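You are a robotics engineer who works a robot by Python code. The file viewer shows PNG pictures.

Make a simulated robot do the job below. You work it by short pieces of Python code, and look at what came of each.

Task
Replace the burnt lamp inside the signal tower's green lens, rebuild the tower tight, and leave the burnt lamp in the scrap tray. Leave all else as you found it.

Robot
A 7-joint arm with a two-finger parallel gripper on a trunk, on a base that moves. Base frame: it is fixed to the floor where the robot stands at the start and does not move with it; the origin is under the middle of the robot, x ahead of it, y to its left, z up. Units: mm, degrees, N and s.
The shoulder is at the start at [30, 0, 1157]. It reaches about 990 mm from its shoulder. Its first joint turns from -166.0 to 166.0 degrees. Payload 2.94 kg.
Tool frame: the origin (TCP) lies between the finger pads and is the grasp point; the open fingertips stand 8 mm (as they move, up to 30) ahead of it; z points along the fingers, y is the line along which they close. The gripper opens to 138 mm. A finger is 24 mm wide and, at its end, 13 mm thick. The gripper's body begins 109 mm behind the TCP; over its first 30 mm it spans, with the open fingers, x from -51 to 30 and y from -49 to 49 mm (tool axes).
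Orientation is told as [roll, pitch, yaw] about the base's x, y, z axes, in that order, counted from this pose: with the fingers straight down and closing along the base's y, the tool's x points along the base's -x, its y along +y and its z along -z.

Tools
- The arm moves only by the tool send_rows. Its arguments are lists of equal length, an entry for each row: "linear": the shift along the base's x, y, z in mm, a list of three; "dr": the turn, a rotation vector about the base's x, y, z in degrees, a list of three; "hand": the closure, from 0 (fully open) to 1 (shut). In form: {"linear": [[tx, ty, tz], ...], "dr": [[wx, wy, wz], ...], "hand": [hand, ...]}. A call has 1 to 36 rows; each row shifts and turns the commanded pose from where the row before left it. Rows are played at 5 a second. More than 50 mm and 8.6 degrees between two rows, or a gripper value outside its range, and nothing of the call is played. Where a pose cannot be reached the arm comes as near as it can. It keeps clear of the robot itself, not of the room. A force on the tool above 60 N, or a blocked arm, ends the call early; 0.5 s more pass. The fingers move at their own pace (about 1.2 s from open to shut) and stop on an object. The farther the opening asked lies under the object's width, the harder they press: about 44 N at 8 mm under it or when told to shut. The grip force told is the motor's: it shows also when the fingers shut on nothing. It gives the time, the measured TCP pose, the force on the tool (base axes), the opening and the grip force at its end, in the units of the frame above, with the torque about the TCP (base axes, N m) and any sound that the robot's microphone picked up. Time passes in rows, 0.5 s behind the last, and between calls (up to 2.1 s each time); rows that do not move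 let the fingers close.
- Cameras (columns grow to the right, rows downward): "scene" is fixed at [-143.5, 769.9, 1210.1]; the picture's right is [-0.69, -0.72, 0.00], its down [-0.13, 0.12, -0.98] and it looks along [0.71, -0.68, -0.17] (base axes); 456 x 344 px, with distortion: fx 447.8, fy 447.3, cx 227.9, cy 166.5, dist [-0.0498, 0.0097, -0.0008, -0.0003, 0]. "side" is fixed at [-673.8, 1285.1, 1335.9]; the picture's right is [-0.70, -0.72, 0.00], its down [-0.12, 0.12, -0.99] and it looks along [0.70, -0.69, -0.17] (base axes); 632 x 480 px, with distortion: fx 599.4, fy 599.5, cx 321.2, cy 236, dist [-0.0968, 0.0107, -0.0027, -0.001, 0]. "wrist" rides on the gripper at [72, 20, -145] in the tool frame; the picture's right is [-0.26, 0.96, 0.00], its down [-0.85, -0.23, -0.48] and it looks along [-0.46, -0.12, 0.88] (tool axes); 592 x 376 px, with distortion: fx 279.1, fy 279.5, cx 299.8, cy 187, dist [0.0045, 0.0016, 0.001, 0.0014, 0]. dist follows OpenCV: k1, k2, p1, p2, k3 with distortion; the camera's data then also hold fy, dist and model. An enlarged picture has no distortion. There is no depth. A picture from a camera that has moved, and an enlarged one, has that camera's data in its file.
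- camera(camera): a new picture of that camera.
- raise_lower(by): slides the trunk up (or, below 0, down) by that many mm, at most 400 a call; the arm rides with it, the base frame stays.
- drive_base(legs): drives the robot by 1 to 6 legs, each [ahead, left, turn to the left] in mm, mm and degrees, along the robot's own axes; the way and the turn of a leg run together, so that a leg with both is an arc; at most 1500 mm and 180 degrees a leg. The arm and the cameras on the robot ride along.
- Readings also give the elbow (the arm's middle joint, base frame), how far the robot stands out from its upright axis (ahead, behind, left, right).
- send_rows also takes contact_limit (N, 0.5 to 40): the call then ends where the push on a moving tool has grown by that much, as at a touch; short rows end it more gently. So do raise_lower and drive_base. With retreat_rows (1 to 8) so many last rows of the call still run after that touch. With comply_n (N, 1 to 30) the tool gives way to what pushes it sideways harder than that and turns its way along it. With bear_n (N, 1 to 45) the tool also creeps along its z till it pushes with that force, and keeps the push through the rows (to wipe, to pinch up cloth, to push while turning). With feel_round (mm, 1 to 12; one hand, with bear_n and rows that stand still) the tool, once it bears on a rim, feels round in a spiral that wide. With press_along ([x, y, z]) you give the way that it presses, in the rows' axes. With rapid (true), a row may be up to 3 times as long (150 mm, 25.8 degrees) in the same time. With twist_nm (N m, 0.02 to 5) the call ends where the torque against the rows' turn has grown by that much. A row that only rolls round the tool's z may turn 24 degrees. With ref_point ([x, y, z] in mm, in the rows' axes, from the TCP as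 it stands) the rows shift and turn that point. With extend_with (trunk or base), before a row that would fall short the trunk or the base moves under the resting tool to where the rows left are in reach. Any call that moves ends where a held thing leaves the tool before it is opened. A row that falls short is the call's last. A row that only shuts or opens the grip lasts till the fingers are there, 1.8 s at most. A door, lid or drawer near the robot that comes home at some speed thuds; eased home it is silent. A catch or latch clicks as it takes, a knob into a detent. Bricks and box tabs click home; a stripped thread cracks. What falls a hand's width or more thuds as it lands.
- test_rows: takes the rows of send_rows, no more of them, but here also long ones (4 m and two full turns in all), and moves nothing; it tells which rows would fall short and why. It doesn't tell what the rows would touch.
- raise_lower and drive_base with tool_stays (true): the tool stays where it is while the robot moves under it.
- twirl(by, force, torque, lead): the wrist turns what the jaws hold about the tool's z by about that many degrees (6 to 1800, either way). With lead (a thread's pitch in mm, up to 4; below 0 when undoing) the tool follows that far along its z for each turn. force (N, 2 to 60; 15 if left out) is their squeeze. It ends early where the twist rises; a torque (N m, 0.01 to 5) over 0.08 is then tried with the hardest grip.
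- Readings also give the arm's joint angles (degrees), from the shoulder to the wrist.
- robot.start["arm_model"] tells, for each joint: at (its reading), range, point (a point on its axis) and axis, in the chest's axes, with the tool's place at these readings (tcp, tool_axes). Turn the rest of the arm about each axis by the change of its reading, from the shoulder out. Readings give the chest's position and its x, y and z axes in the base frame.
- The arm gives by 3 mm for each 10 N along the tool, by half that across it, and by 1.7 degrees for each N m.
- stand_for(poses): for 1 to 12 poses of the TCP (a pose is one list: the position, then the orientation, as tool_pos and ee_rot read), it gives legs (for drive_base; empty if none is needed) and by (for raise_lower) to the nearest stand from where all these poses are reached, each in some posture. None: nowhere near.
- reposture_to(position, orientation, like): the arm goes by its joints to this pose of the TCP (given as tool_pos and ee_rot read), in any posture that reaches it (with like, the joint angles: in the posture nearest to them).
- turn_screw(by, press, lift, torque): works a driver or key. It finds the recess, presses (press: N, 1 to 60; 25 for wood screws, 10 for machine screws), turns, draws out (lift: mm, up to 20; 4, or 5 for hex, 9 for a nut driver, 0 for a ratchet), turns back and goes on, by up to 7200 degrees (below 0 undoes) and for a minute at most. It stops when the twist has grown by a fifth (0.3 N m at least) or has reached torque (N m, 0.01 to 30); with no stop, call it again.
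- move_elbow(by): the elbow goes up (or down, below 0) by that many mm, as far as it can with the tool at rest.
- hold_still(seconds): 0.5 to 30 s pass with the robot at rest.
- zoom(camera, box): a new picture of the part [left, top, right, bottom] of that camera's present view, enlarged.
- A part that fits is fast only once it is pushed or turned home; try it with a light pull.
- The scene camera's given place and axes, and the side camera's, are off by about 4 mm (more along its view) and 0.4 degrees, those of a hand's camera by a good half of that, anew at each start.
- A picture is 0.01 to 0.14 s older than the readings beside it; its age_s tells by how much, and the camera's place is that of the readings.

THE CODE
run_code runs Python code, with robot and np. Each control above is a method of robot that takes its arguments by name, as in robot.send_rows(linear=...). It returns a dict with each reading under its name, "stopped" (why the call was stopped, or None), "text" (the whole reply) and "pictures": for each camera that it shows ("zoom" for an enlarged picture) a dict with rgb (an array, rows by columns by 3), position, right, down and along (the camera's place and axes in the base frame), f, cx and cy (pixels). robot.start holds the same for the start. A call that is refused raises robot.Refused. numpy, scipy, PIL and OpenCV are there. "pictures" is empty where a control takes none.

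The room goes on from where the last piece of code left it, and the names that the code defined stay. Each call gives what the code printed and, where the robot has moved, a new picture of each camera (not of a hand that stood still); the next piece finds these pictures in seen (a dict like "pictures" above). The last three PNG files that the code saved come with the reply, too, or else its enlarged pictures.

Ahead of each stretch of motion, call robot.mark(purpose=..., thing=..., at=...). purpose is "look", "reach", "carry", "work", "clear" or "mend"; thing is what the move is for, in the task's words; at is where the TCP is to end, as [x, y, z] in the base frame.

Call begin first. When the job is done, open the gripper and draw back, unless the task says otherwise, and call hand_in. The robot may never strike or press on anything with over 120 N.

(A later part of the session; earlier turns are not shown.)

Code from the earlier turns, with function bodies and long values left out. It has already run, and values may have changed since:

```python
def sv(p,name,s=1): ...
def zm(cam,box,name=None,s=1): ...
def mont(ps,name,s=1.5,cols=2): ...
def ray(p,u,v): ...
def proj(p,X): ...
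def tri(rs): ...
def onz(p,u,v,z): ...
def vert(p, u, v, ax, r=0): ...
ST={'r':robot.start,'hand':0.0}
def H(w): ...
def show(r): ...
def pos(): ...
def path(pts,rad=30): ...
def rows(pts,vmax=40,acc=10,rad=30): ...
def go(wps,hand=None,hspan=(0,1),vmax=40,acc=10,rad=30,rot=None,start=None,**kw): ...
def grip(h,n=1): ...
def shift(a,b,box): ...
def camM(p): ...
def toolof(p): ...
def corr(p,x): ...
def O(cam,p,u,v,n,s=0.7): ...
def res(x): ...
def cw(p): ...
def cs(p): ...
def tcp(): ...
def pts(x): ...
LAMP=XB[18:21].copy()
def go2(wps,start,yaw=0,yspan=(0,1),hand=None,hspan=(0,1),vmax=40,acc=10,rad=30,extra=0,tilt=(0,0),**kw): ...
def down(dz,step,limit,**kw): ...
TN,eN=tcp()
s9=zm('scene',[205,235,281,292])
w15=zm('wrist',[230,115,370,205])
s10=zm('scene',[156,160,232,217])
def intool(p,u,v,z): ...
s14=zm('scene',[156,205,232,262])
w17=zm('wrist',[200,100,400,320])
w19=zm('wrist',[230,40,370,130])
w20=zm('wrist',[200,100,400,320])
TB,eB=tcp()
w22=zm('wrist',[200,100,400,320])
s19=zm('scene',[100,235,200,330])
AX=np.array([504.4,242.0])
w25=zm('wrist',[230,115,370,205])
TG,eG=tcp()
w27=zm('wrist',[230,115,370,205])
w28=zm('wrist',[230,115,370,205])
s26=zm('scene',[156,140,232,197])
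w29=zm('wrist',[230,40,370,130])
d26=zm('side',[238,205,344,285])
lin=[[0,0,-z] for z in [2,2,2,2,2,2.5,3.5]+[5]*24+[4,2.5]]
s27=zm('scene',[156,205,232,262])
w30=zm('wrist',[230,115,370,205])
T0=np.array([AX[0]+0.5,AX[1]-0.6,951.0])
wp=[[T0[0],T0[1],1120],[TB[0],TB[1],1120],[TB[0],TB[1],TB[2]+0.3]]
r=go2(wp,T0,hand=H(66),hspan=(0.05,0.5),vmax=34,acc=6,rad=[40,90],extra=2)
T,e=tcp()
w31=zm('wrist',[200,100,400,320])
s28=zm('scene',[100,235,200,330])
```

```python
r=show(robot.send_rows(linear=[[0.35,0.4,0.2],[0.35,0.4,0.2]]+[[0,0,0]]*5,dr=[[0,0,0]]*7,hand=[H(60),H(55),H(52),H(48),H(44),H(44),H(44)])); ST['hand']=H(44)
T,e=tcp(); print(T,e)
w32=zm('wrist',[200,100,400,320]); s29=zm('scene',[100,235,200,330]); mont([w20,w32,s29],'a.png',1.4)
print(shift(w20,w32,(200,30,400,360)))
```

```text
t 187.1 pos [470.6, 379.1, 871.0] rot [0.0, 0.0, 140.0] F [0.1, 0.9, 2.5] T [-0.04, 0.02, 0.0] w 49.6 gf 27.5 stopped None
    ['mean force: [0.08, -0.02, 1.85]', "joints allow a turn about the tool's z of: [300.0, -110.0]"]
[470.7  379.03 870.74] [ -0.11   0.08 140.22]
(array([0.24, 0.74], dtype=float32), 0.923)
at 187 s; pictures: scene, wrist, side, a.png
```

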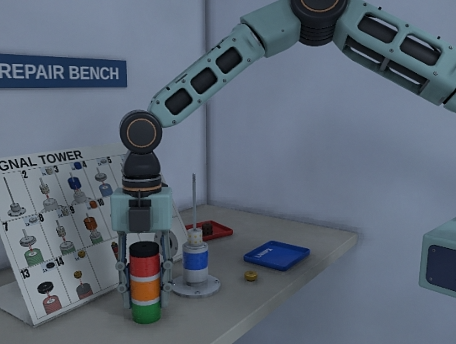

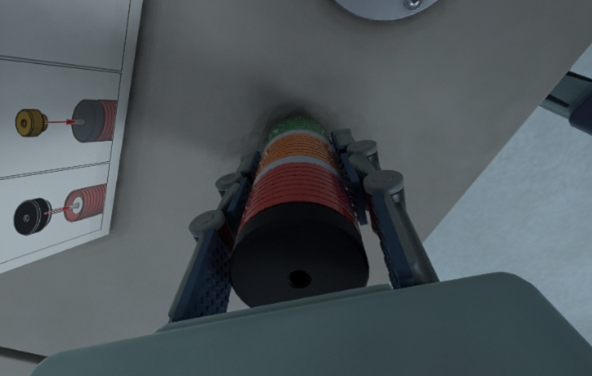

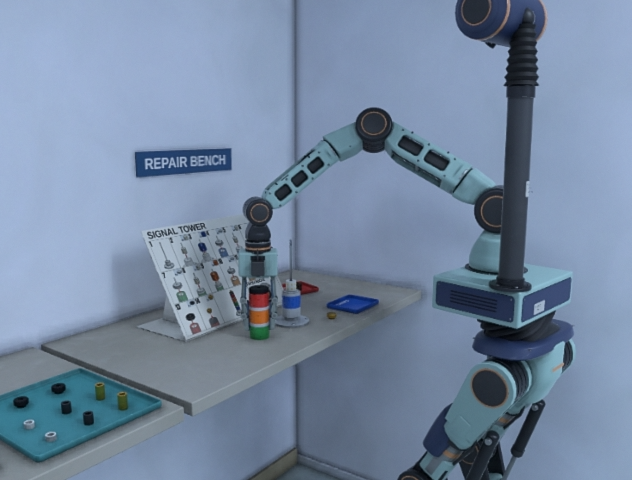

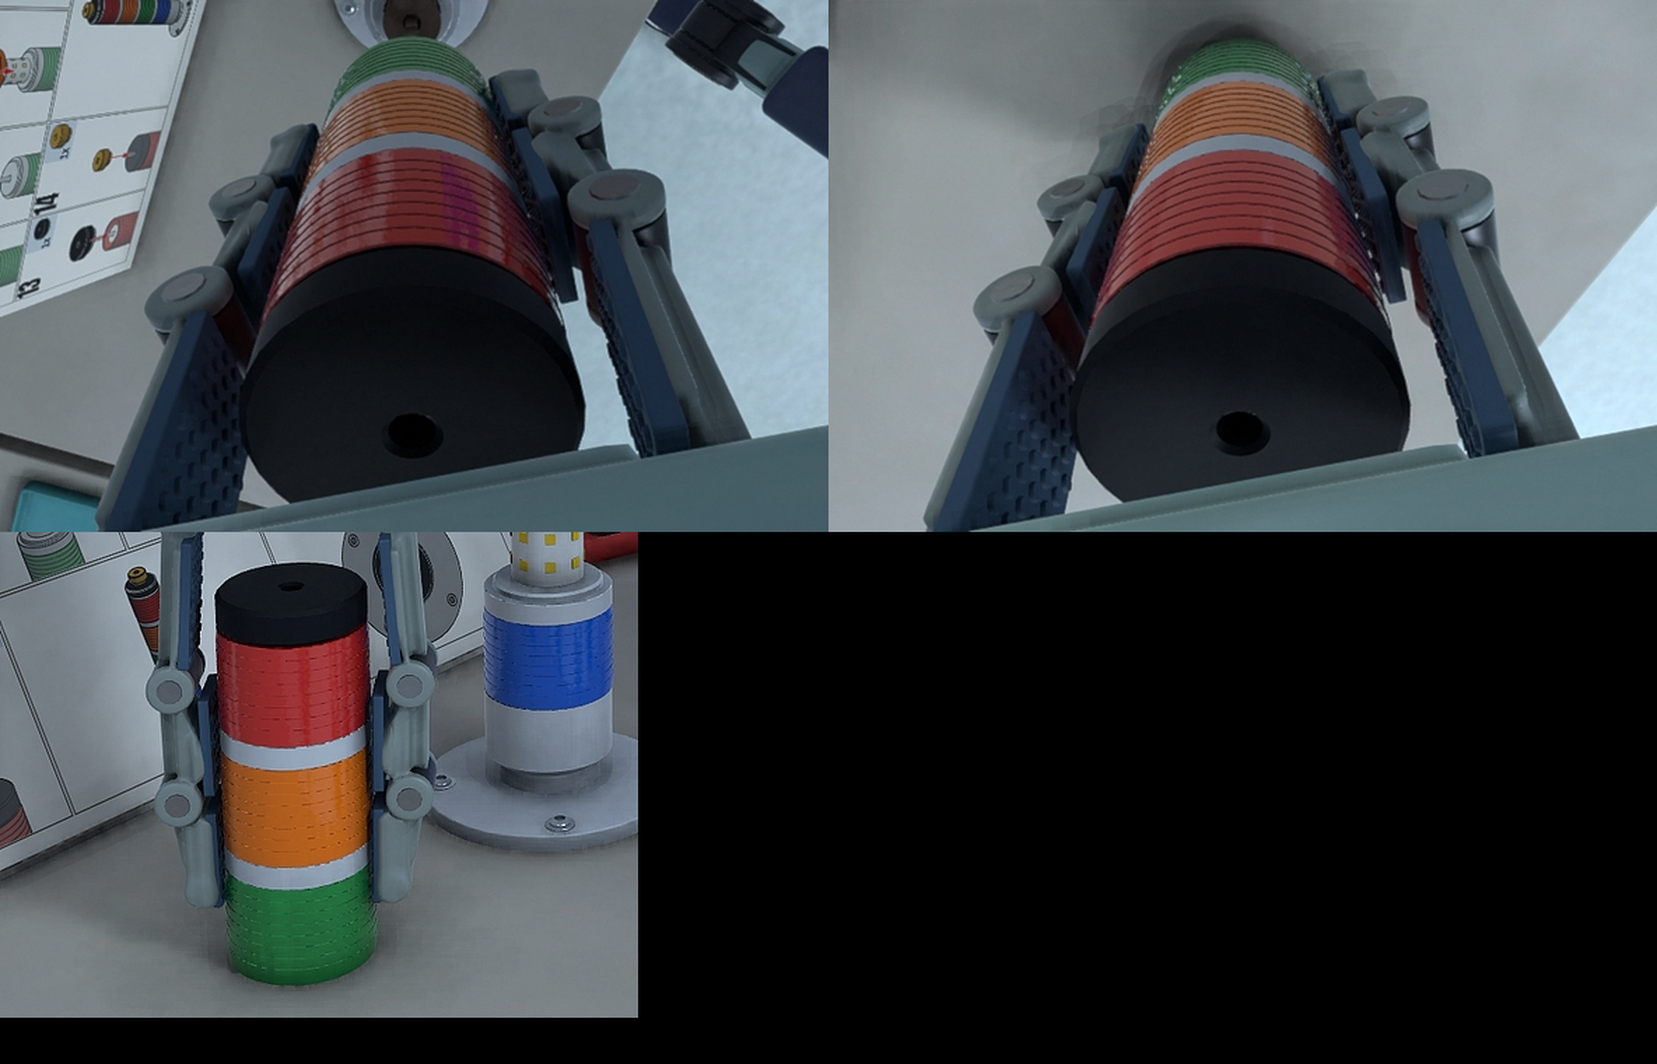

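```python
robot.mark(purpose='carry',thing='green lens with the stack above it, back onto the rod',at=[504.6,241.8,957])
T0=np.array([470.7,379.0,870.0])
wp=[[T0[0],T0[1],1122],[504.6,241.8,1122],[504.6,241.8,1078]]
lin,fr=rows([T0]+wp[:2],24,3.5,65)
lin2,_=rows([wp[1],wp[2]],12,3.5)
# blend the last rows of the crossing with the first rows of the descent
Lr=np.vstack([lin,np.zeros((len(lin2)-2,3))]); Lr[-len(lin2):]+=lin2
Lr=np.vstack([Lr,np.zeros((2,3))])
print(len(Lr)); print((T0+np.cumsum(Lr,0))[-14:])
r=show(robot.send_rows(linear=Lr.tolist(),dr=[[0,0,0]]*len(Lr),hand=[ST['hand']]*len(Lr)))
T,e=tcp(); print(T,e)
s30=zm('scene',[156,150,232,207]); w33=zm('wrist',[230,40,370,130]); w34=zm('wrist',[200,100,400,320]); mont([s30,w33,w34,w19],'a.png',1.5)
```

```text
31
[[ 494.61  282.22 1122.  ]
 [ 498.21  267.67 1122.  ]
 [ 501.    256.35 1122.  ]
 [ 503.    248.27 1122.  ]
 [ 504.2   243.42 1120.61]
 [ 504.6   241.8  1116.45]
 [ 504.6   241.8  1109.51]
 [ 504.6   241.8  1100.  ]
 [ 504.6   241.8  1090.49]
 [ 504.6   241.8  1083.55]
 [ 504.6   241.8  1079.39]
 [ 504.6   241.8  1078.  ]
 [ 504.6   241.8  1078.  ]
 [ 504.6   241.8  1078.  ]]
t 193.5 pos [505.6, 241.4, 1077.4] rot [0.0, 0.0, 140.0] F [-0.5, 0.8, -1.1] T [0.02, -0.05, 0.0] w 49.6 gf 27.5 stopped None
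    ['mean force: [-0.21, -0.07, -1.32]', "joints allow a turn about the tool's z of: [320.0, -100.0]"]
[ 505.92  241.96 1076.02] [  0.01   0.06 140.17]
at 194 s; pictures: scene, wrist, side, a.png
```

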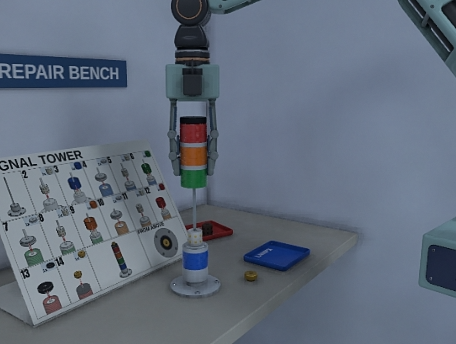

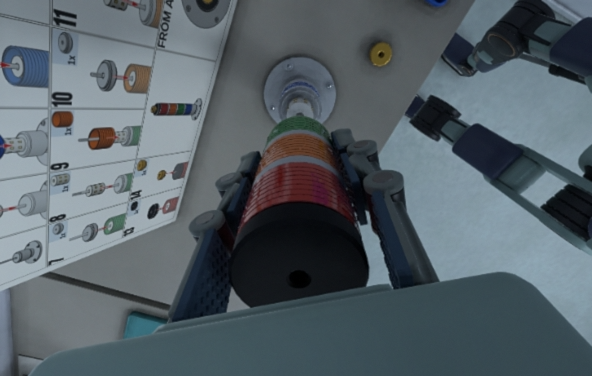

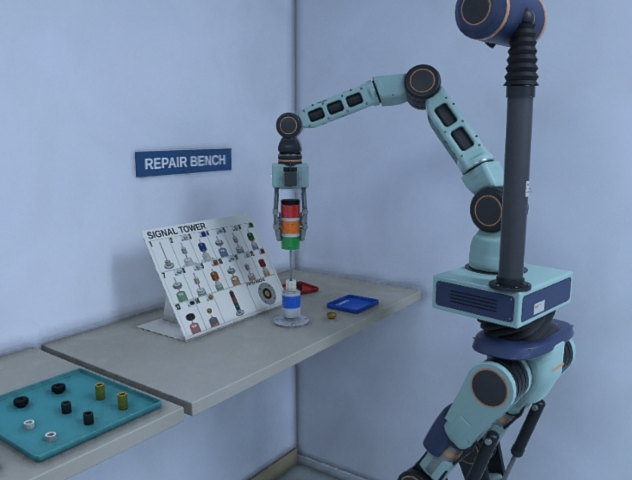

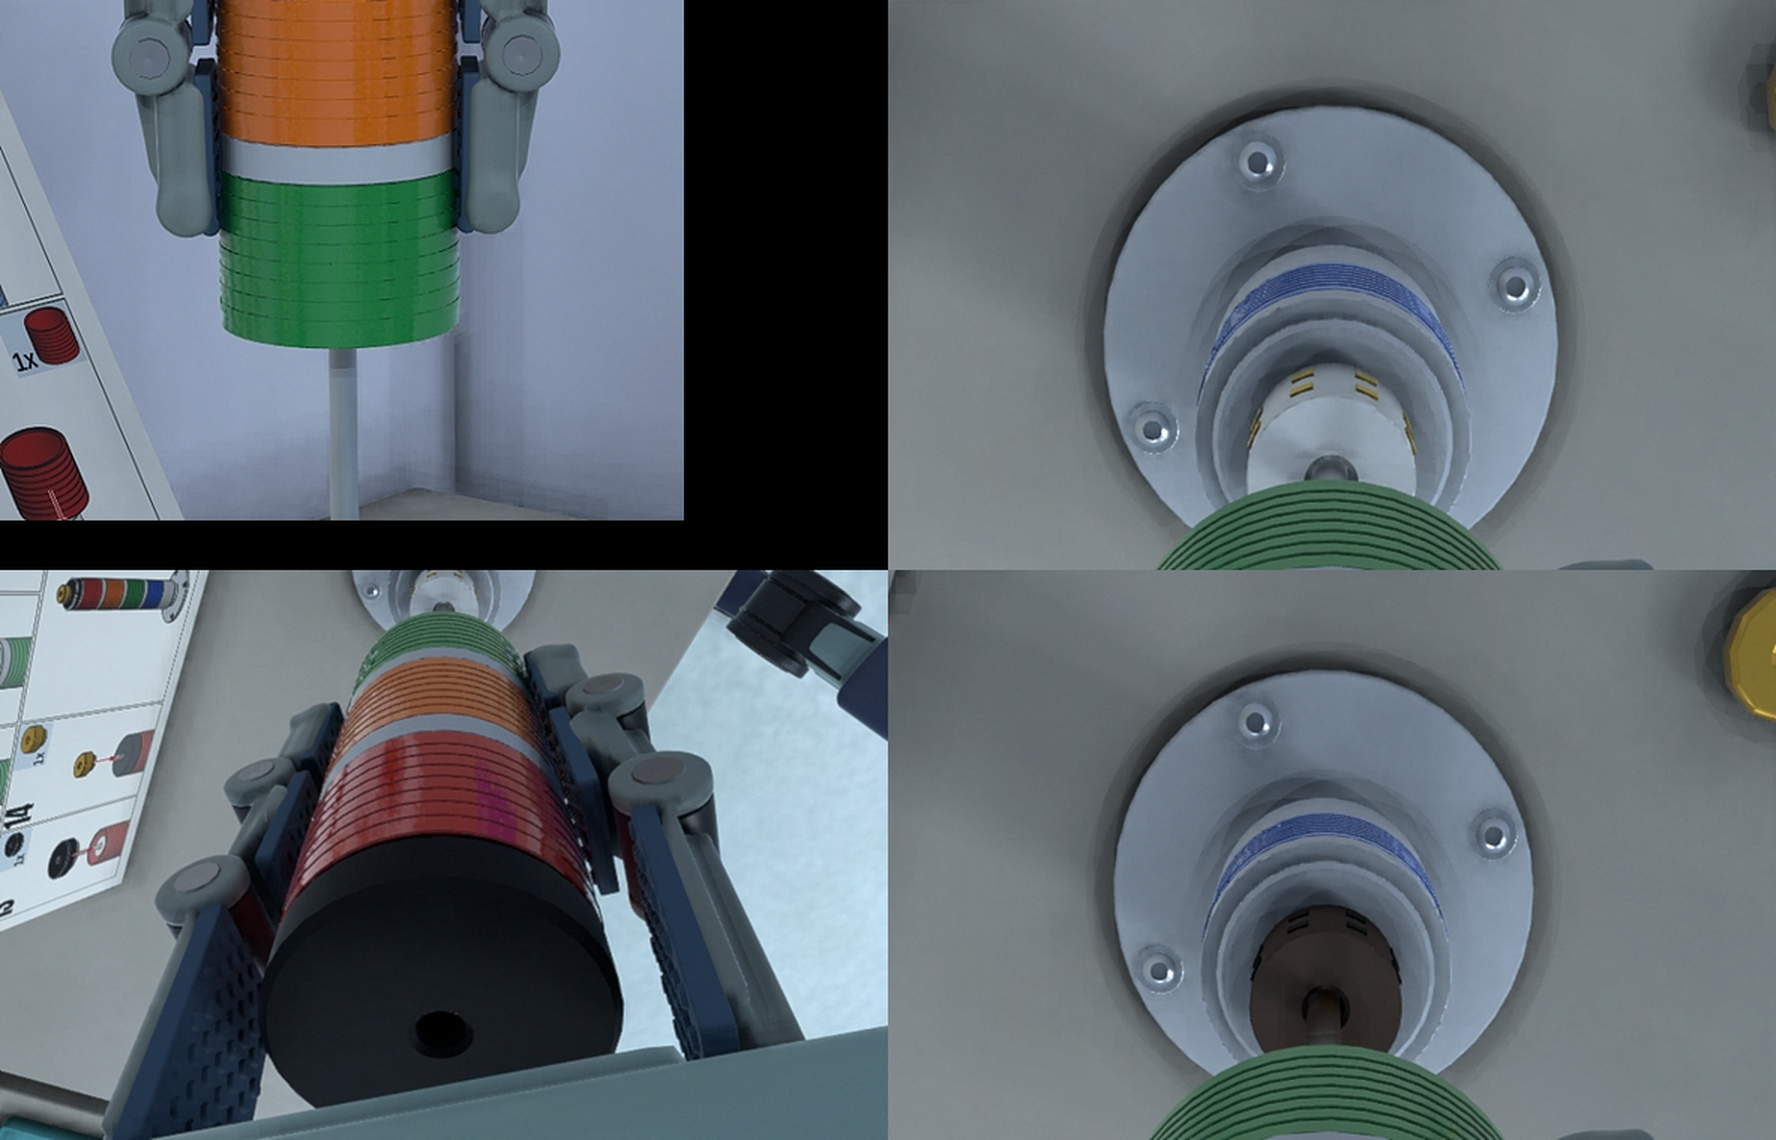

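```python
def capcheck():
    p=zm('wrist',[200,100,400,320])
    try: s=shift(w34,p,(215,120,385,260))
    except Exception as ex: s=(np.array([99,99]),0)
    return p,s
def stage(lin,lim=6):
    r=show(robot.send_rows(linear=lin,dr=[[0,0,0]]*len(lin),hand=[ST['hand']]*len(lin),contact_limit=lim))
    p,s=capcheck(); print('   tcp',tcp()[0],'cap shift',s)
    return (not r['stopped']) and np.abs(s[0]).max()<4,p
ok,p1=stage([[-0.3,0,-2],[-0.3,0,-2]]+[[0,0,-2]]*12)
ps=[w34,p1]
if ok:
    ok,p2=stage([[0,0,-z] for z in [3,4,4,4,3]+[2]*12]); ps.append(p2)
s31=zm('scene',[130,120,262,230]); sv(s31,'b.png',2.5)
mont(ps,'a.png',1.2)
print(ok)
```

```text
t 196.6 pos [505.2, 240.6, 1049.7] rot [0.1, 0.0, 139.9] F [1.1, -1.4, 0.2] T [-0.02, -0.01, 0.0] w 49.6 gf 27.6 stopped None
    ["joints allow a turn about the tool's z of: [330.0, -100.0]"]
   tcp [ 505.07  243.76 1049.43] cap shift (array([-0.56,  2.86], dtype=float32), 0.875)
t 200.3 pos [505.6, 240.3, 1007.5] rot [0.0, -0.1, 140.0] F [1.0, 0.1, -0.6] T [0.02, -0.02, -0.02] w 49.6 gf 27.3 stopped None
    ["joints allow a turn about the tool's z of: [330.0, -100.0]"]
   tcp [ 504.85  241.97 1007.7 ] cap shift (array([-1.89, -0.35], dtype=float32), 0.855)
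True
at 200 s; pictures: scene, wrist, side, b.png, a.png
```

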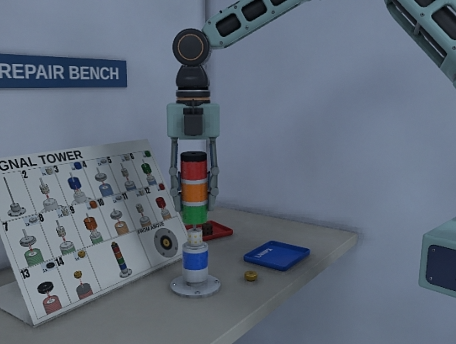

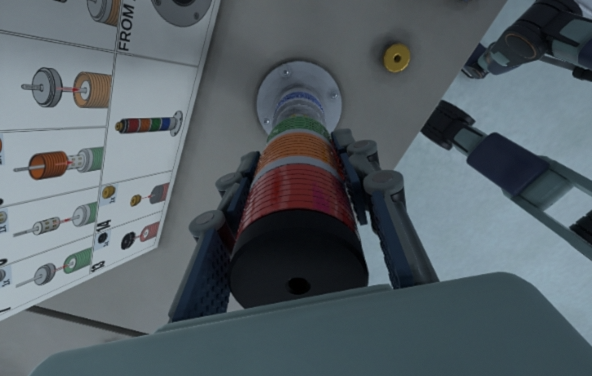

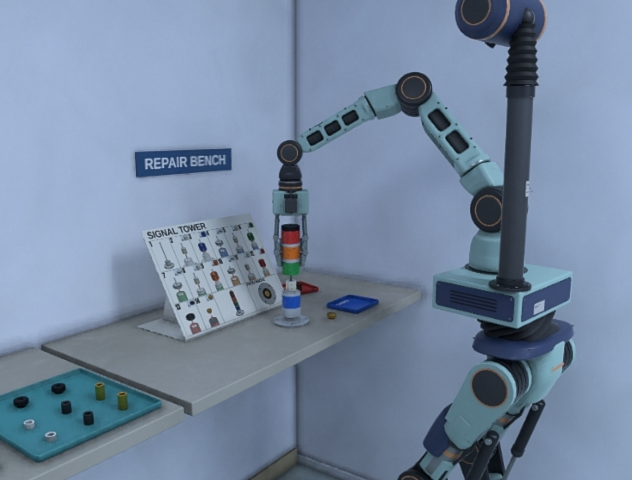

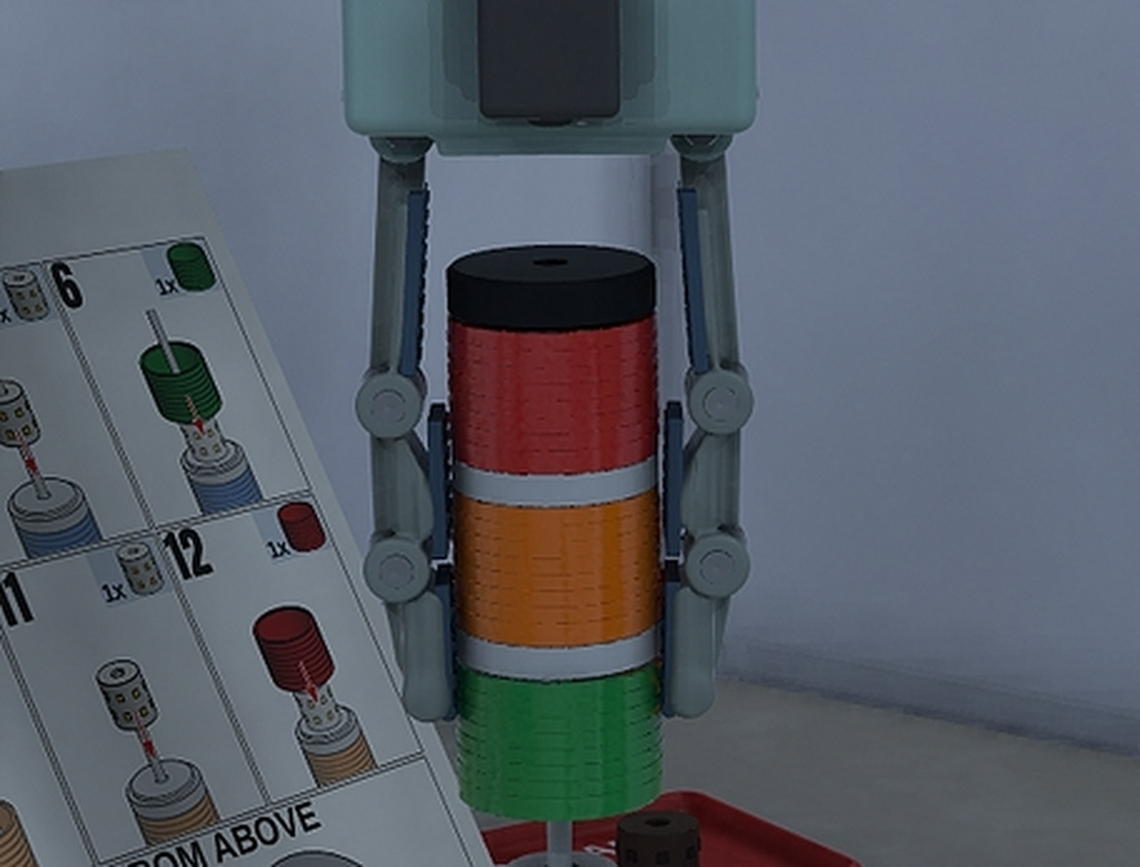

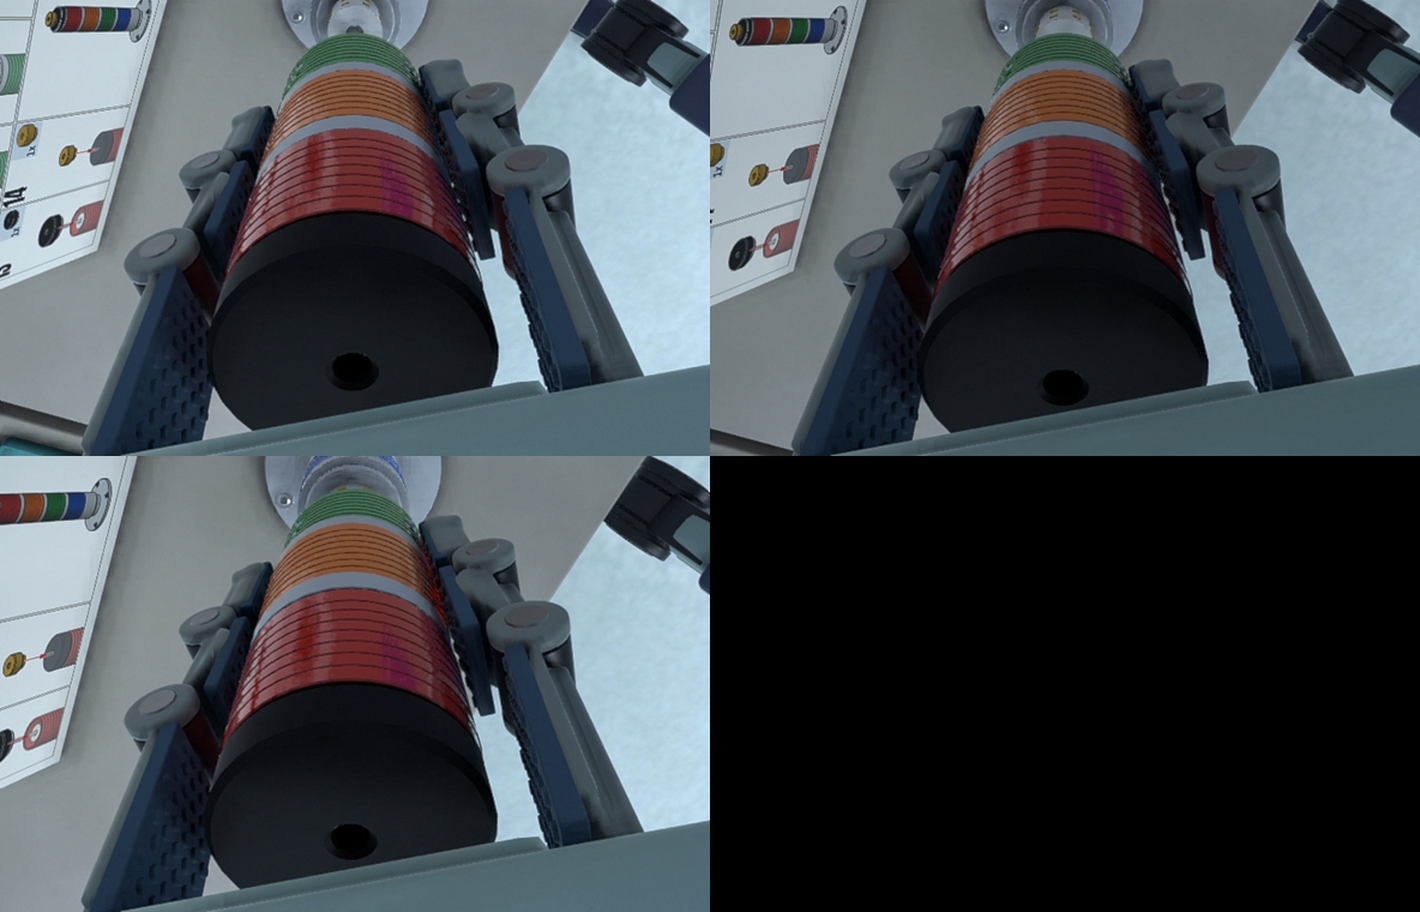

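```python
ok,p3=stage([[0,0,-z] for z in [2,3,3,3,3,2.5]+[1.5]*11])
s32=zm('scene',[130,130,262,250]); sv(s32,'b.png',2.5)
mont([w34,p2,p3,w17],'a.png',1.2)
```

```text
t 204.0 pos [504.2, 240.8, 975.2] rot [0.0, 0.0, 140.0] F [1.1, -2.2, -0.7] T [-0.02, -0.02, 0.01] w 49.6 gf 26.6 stopped None
    ["joints allow a turn about the tool's z of: [330.0, -100.0]"]
   tcp [503.76 240.69 974.6 ] cap shift (array([-3.56,  2.07], dtype=float32), 0.932)
at 204 s; pictures: scene, wrist, side, b.png, a.png
```

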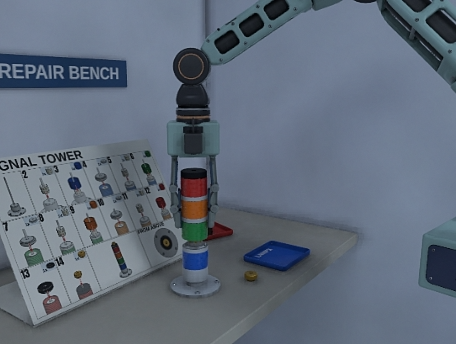

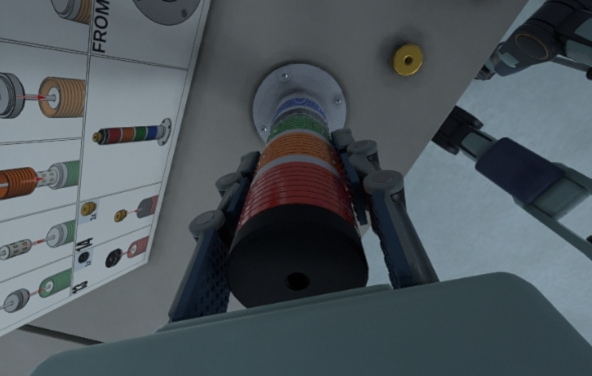

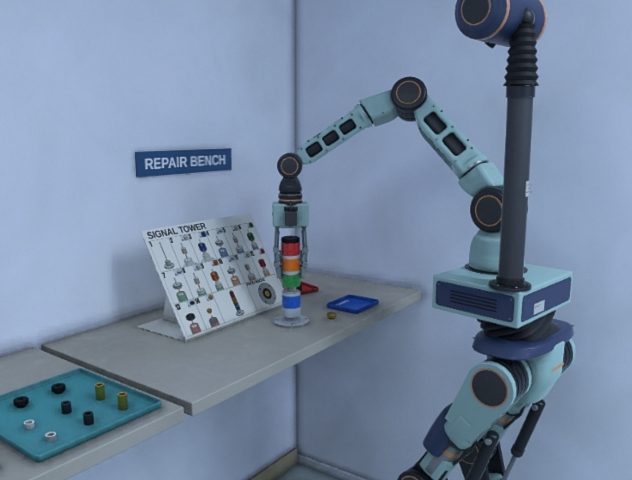

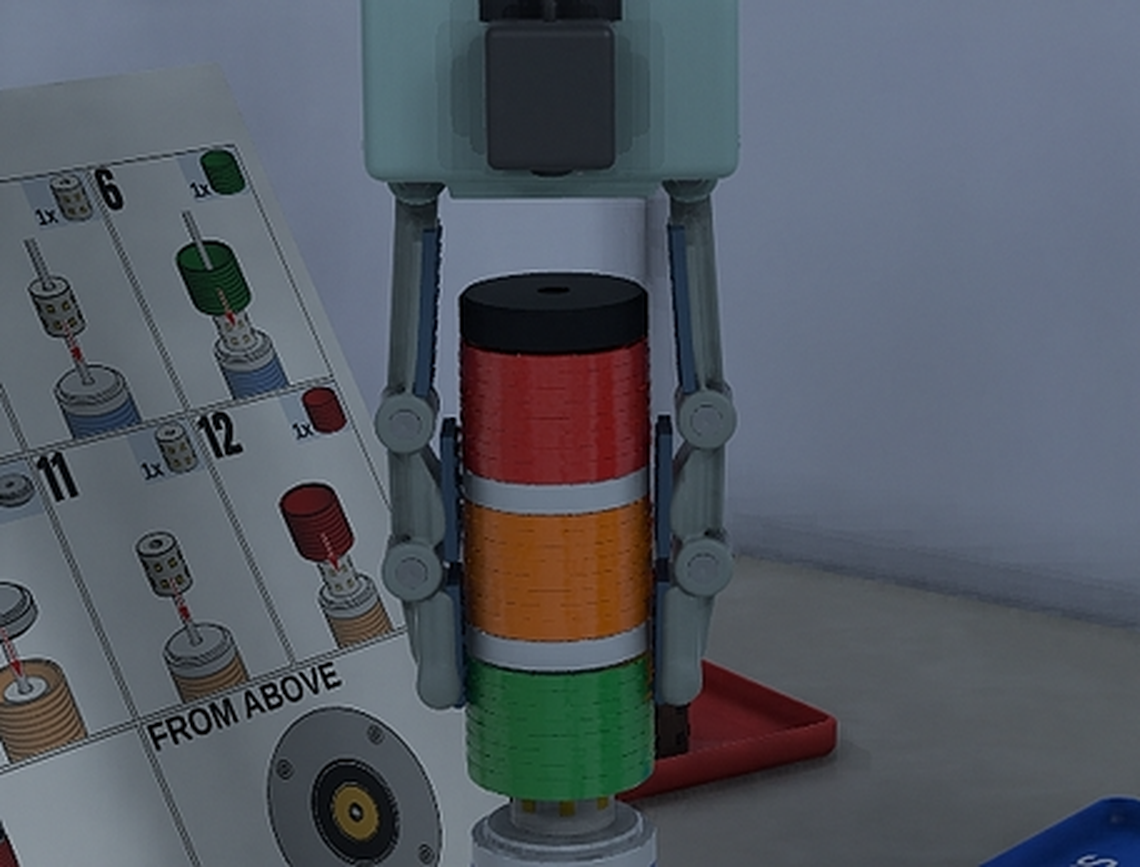

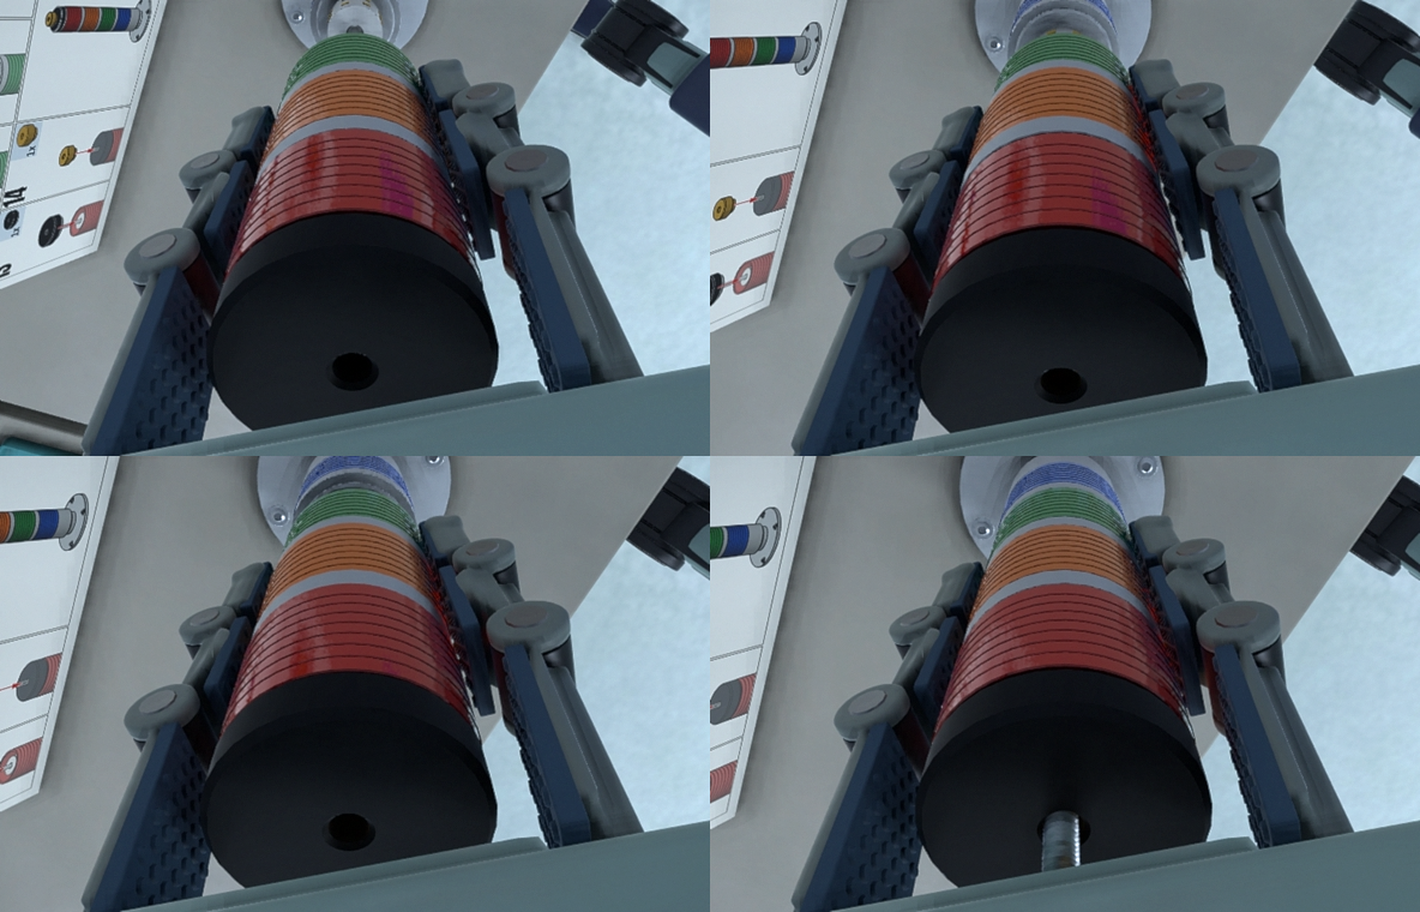

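```python
lin=[[0.3,0.1,-2],[0.3,0.1,-2.5],[0,0,-2.5],[0,0,-2.5],[0,0,-2]]+[[0,0,-1]]*10
r=show(robot.send_rows(linear=lin,dr=[[0,0,0]]*len(lin),hand=[ST['hand']]*len(lin),contact_limit=8))
T,e=tcp(); print(T,e)
s33=zm('scene',[156,205,232,262]); s34=zm('scene',[156,160,232,217]); mont([s14,s33,s10,s34],'a.png',1.6)
```

```text
t 207.6 pos [504.9, 241.5, 956.9] rot [0.0, 0.0, 140.0] F [0.4, -0.3, 1.1] T [-0.05, -0.02, 0.01] w 49.6 gf 27.2 stopped stopped in row 15: the force on the tool changed by as much as was asked; the commanded pose now lies on the row's line, as far along as the tool got
    ["joints allow a turn about the tool's z of: [330.0, -100.0]", "stopped in row 15: the force on the tool changed by as much as was asked; the commanded pose now lies on the row's line, as far along as the tool got"]
[504.91 241.96 956.52] [  0.     0.14 140.15]
at 208 s; pictures: scene, wrist, side, a.png
```

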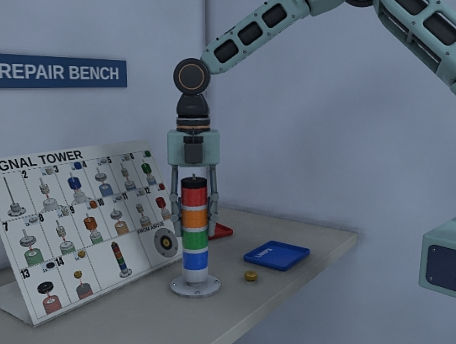

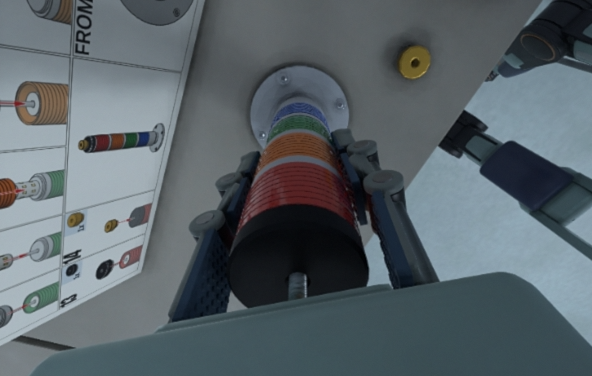

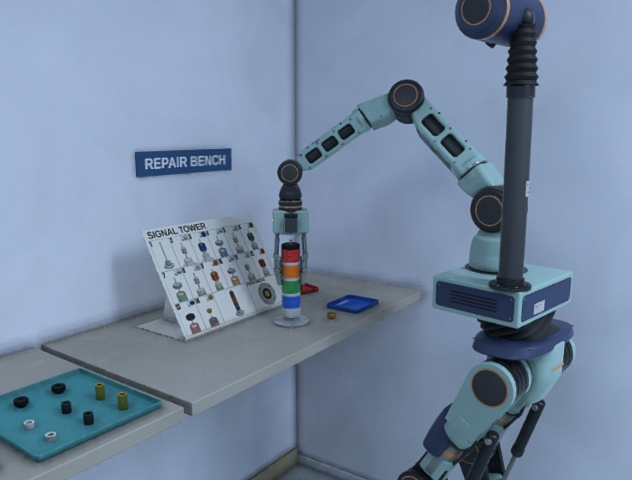

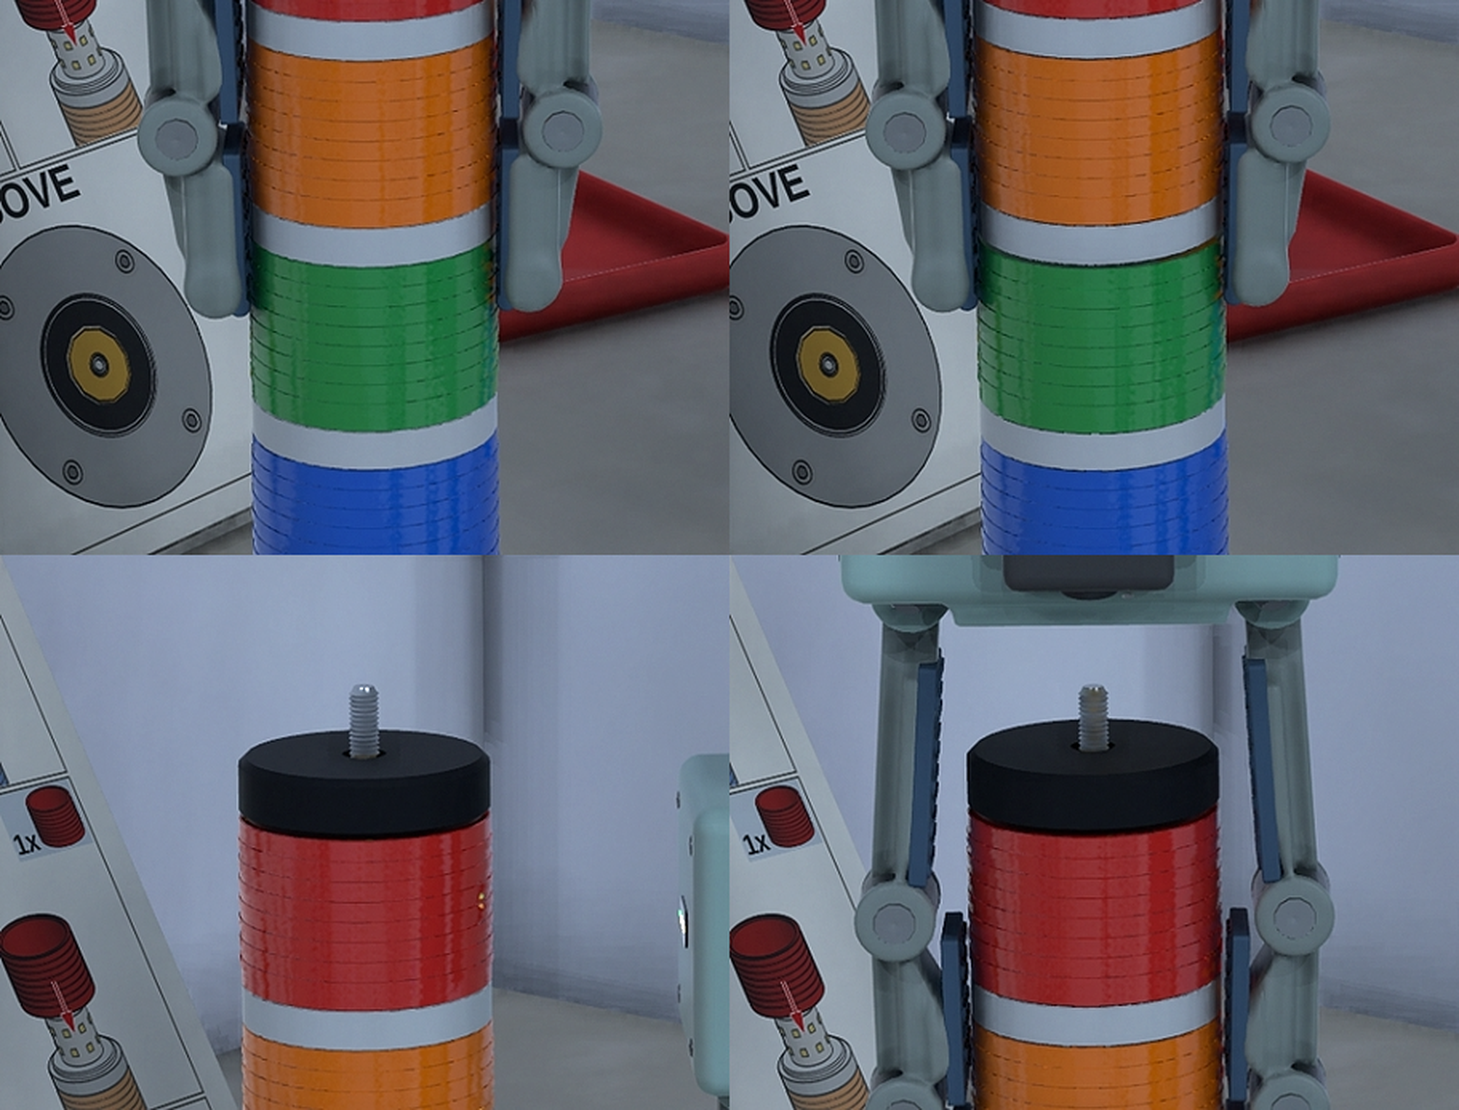

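```python
robot.mark(purpose='clear',thing='green lens with the stack above it',at=[AX[0],AX[1],1100])
r=show(robot.send_rows(linear=[[0,0,0]]*3,dr=[[0,0,0]]*3,hand=[H(51),H(58),H(66)])); ST['hand']=H(66)
s35=zm('scene',[156,205,232,262]); s36=zm('scene',[156,160,232,217]); mont([s14,s35,s10,s36],'a.png',1.6)
w35=zm('wrist',[230,80,370,170]); sv(w35,'b.png',2)
```

```text
t 208.5 pos [504.4, 242.0, 957.6] rot [0.0, 0.1, 140.0] F [-0.1, -0.1, 0.5] T [-0.01, -0.01, -0.02] w 66.1 gf 0.1 stopped None
    ['mean force: [0.14, -0.22, -0.11]', "joints allow a turn about the tool's z of: [330.0, -100.0]"]
at 209 s; pictures: scene, wrist, side, a.png, b.png
```

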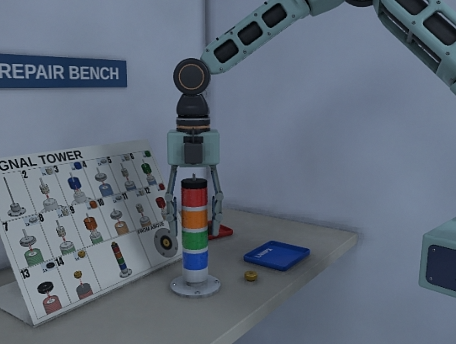

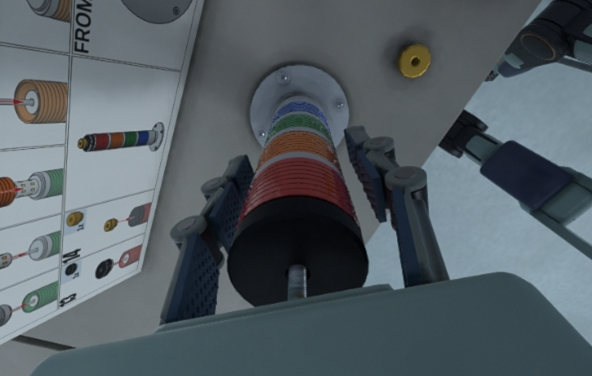

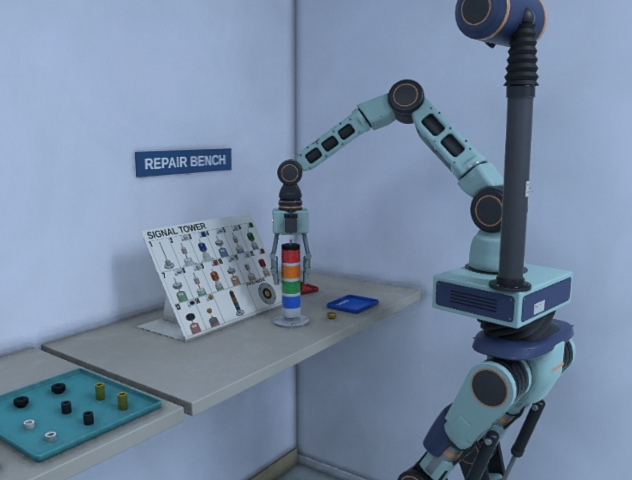

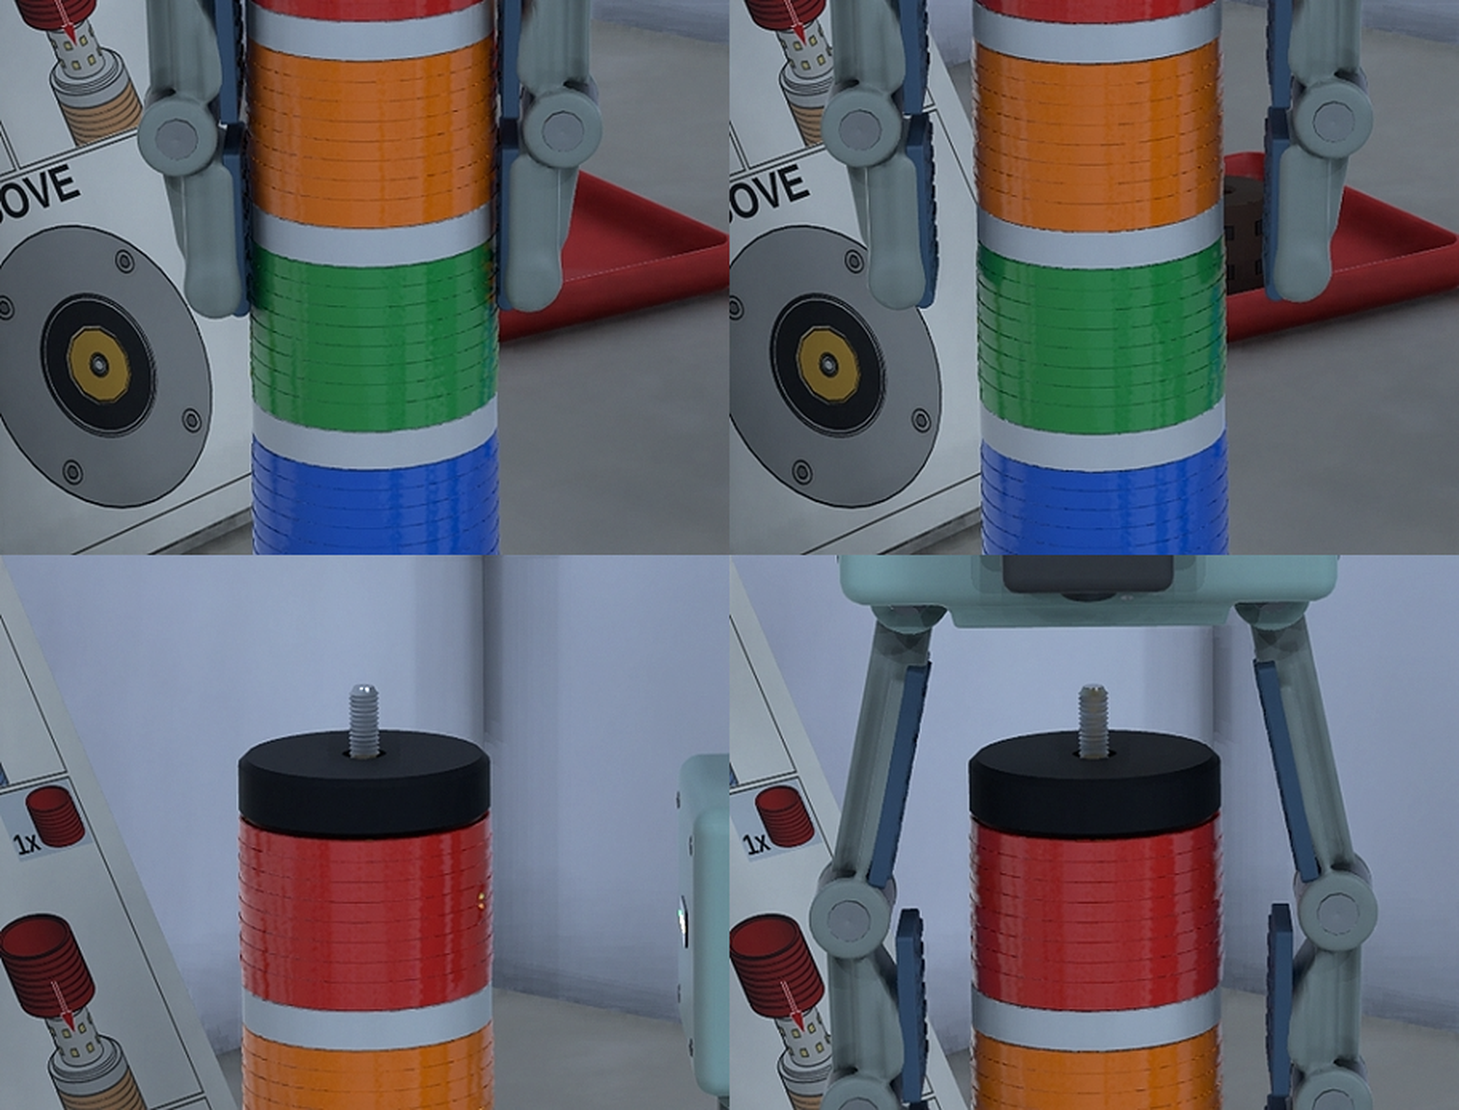

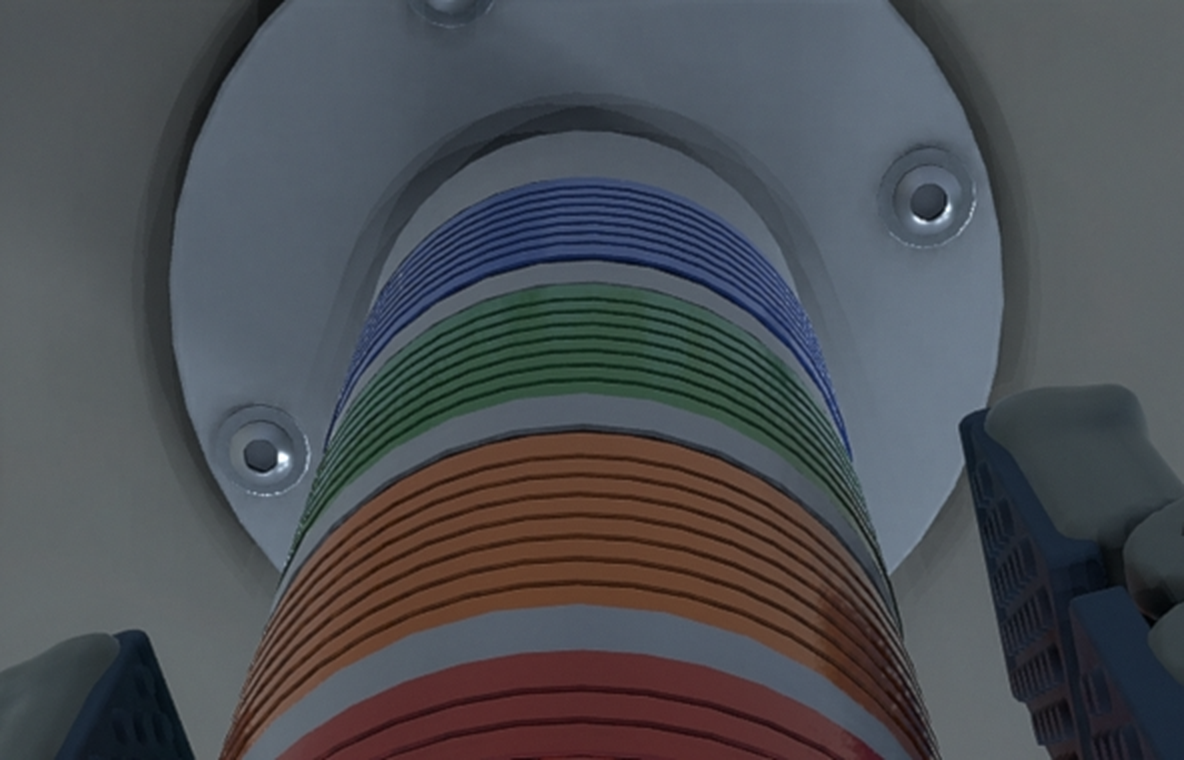

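```python
T,e=tcp(); print(T,e)
T0=np.array([504.7,242.0,956.6])
robot.mark(purpose='reach',thing='brass nut',at=TN.tolist())
wp=[[T0[0],T0[1],1118],[TN[0],TN[1],1118],[TN[0],TN[1],TN[2]+0.8]]
r=go2(wp,T0,hand=H(42),hspan=(0.45,0.8),vmax=36,acc=6,rad=[38,55],extra=2)
T,e=tcp(); print(T,e,TN)
s37=zm('scene',[205,235,281,292]); w36=zm('wrist',[230,115,370,205]); mont([s9,w15,s37,w36],'a.png',1.4)
```

```text
[504.78 242.14 955.98] [ -0.11   0.2  140.18]
t 213.3 pos [451.1, 139.3, 852.7] rot [0.1, -0.1, 140.0] F [-0.8, -0.1, 0.2] T [-0.04, 0.01, 0.0] w 42.4 gf 0.0 stopped None
    ['mean force: [0.03, 0.21, 0.23]', "joints allow a turn about the tool's z of: [350.0, -100.0]"]
[450.8  140.58 852.48] [  0.03  -0.15 140.14] [450.03 139.5  851.53]
at 213 s; pictures: scene, wrist, side, a.png
```

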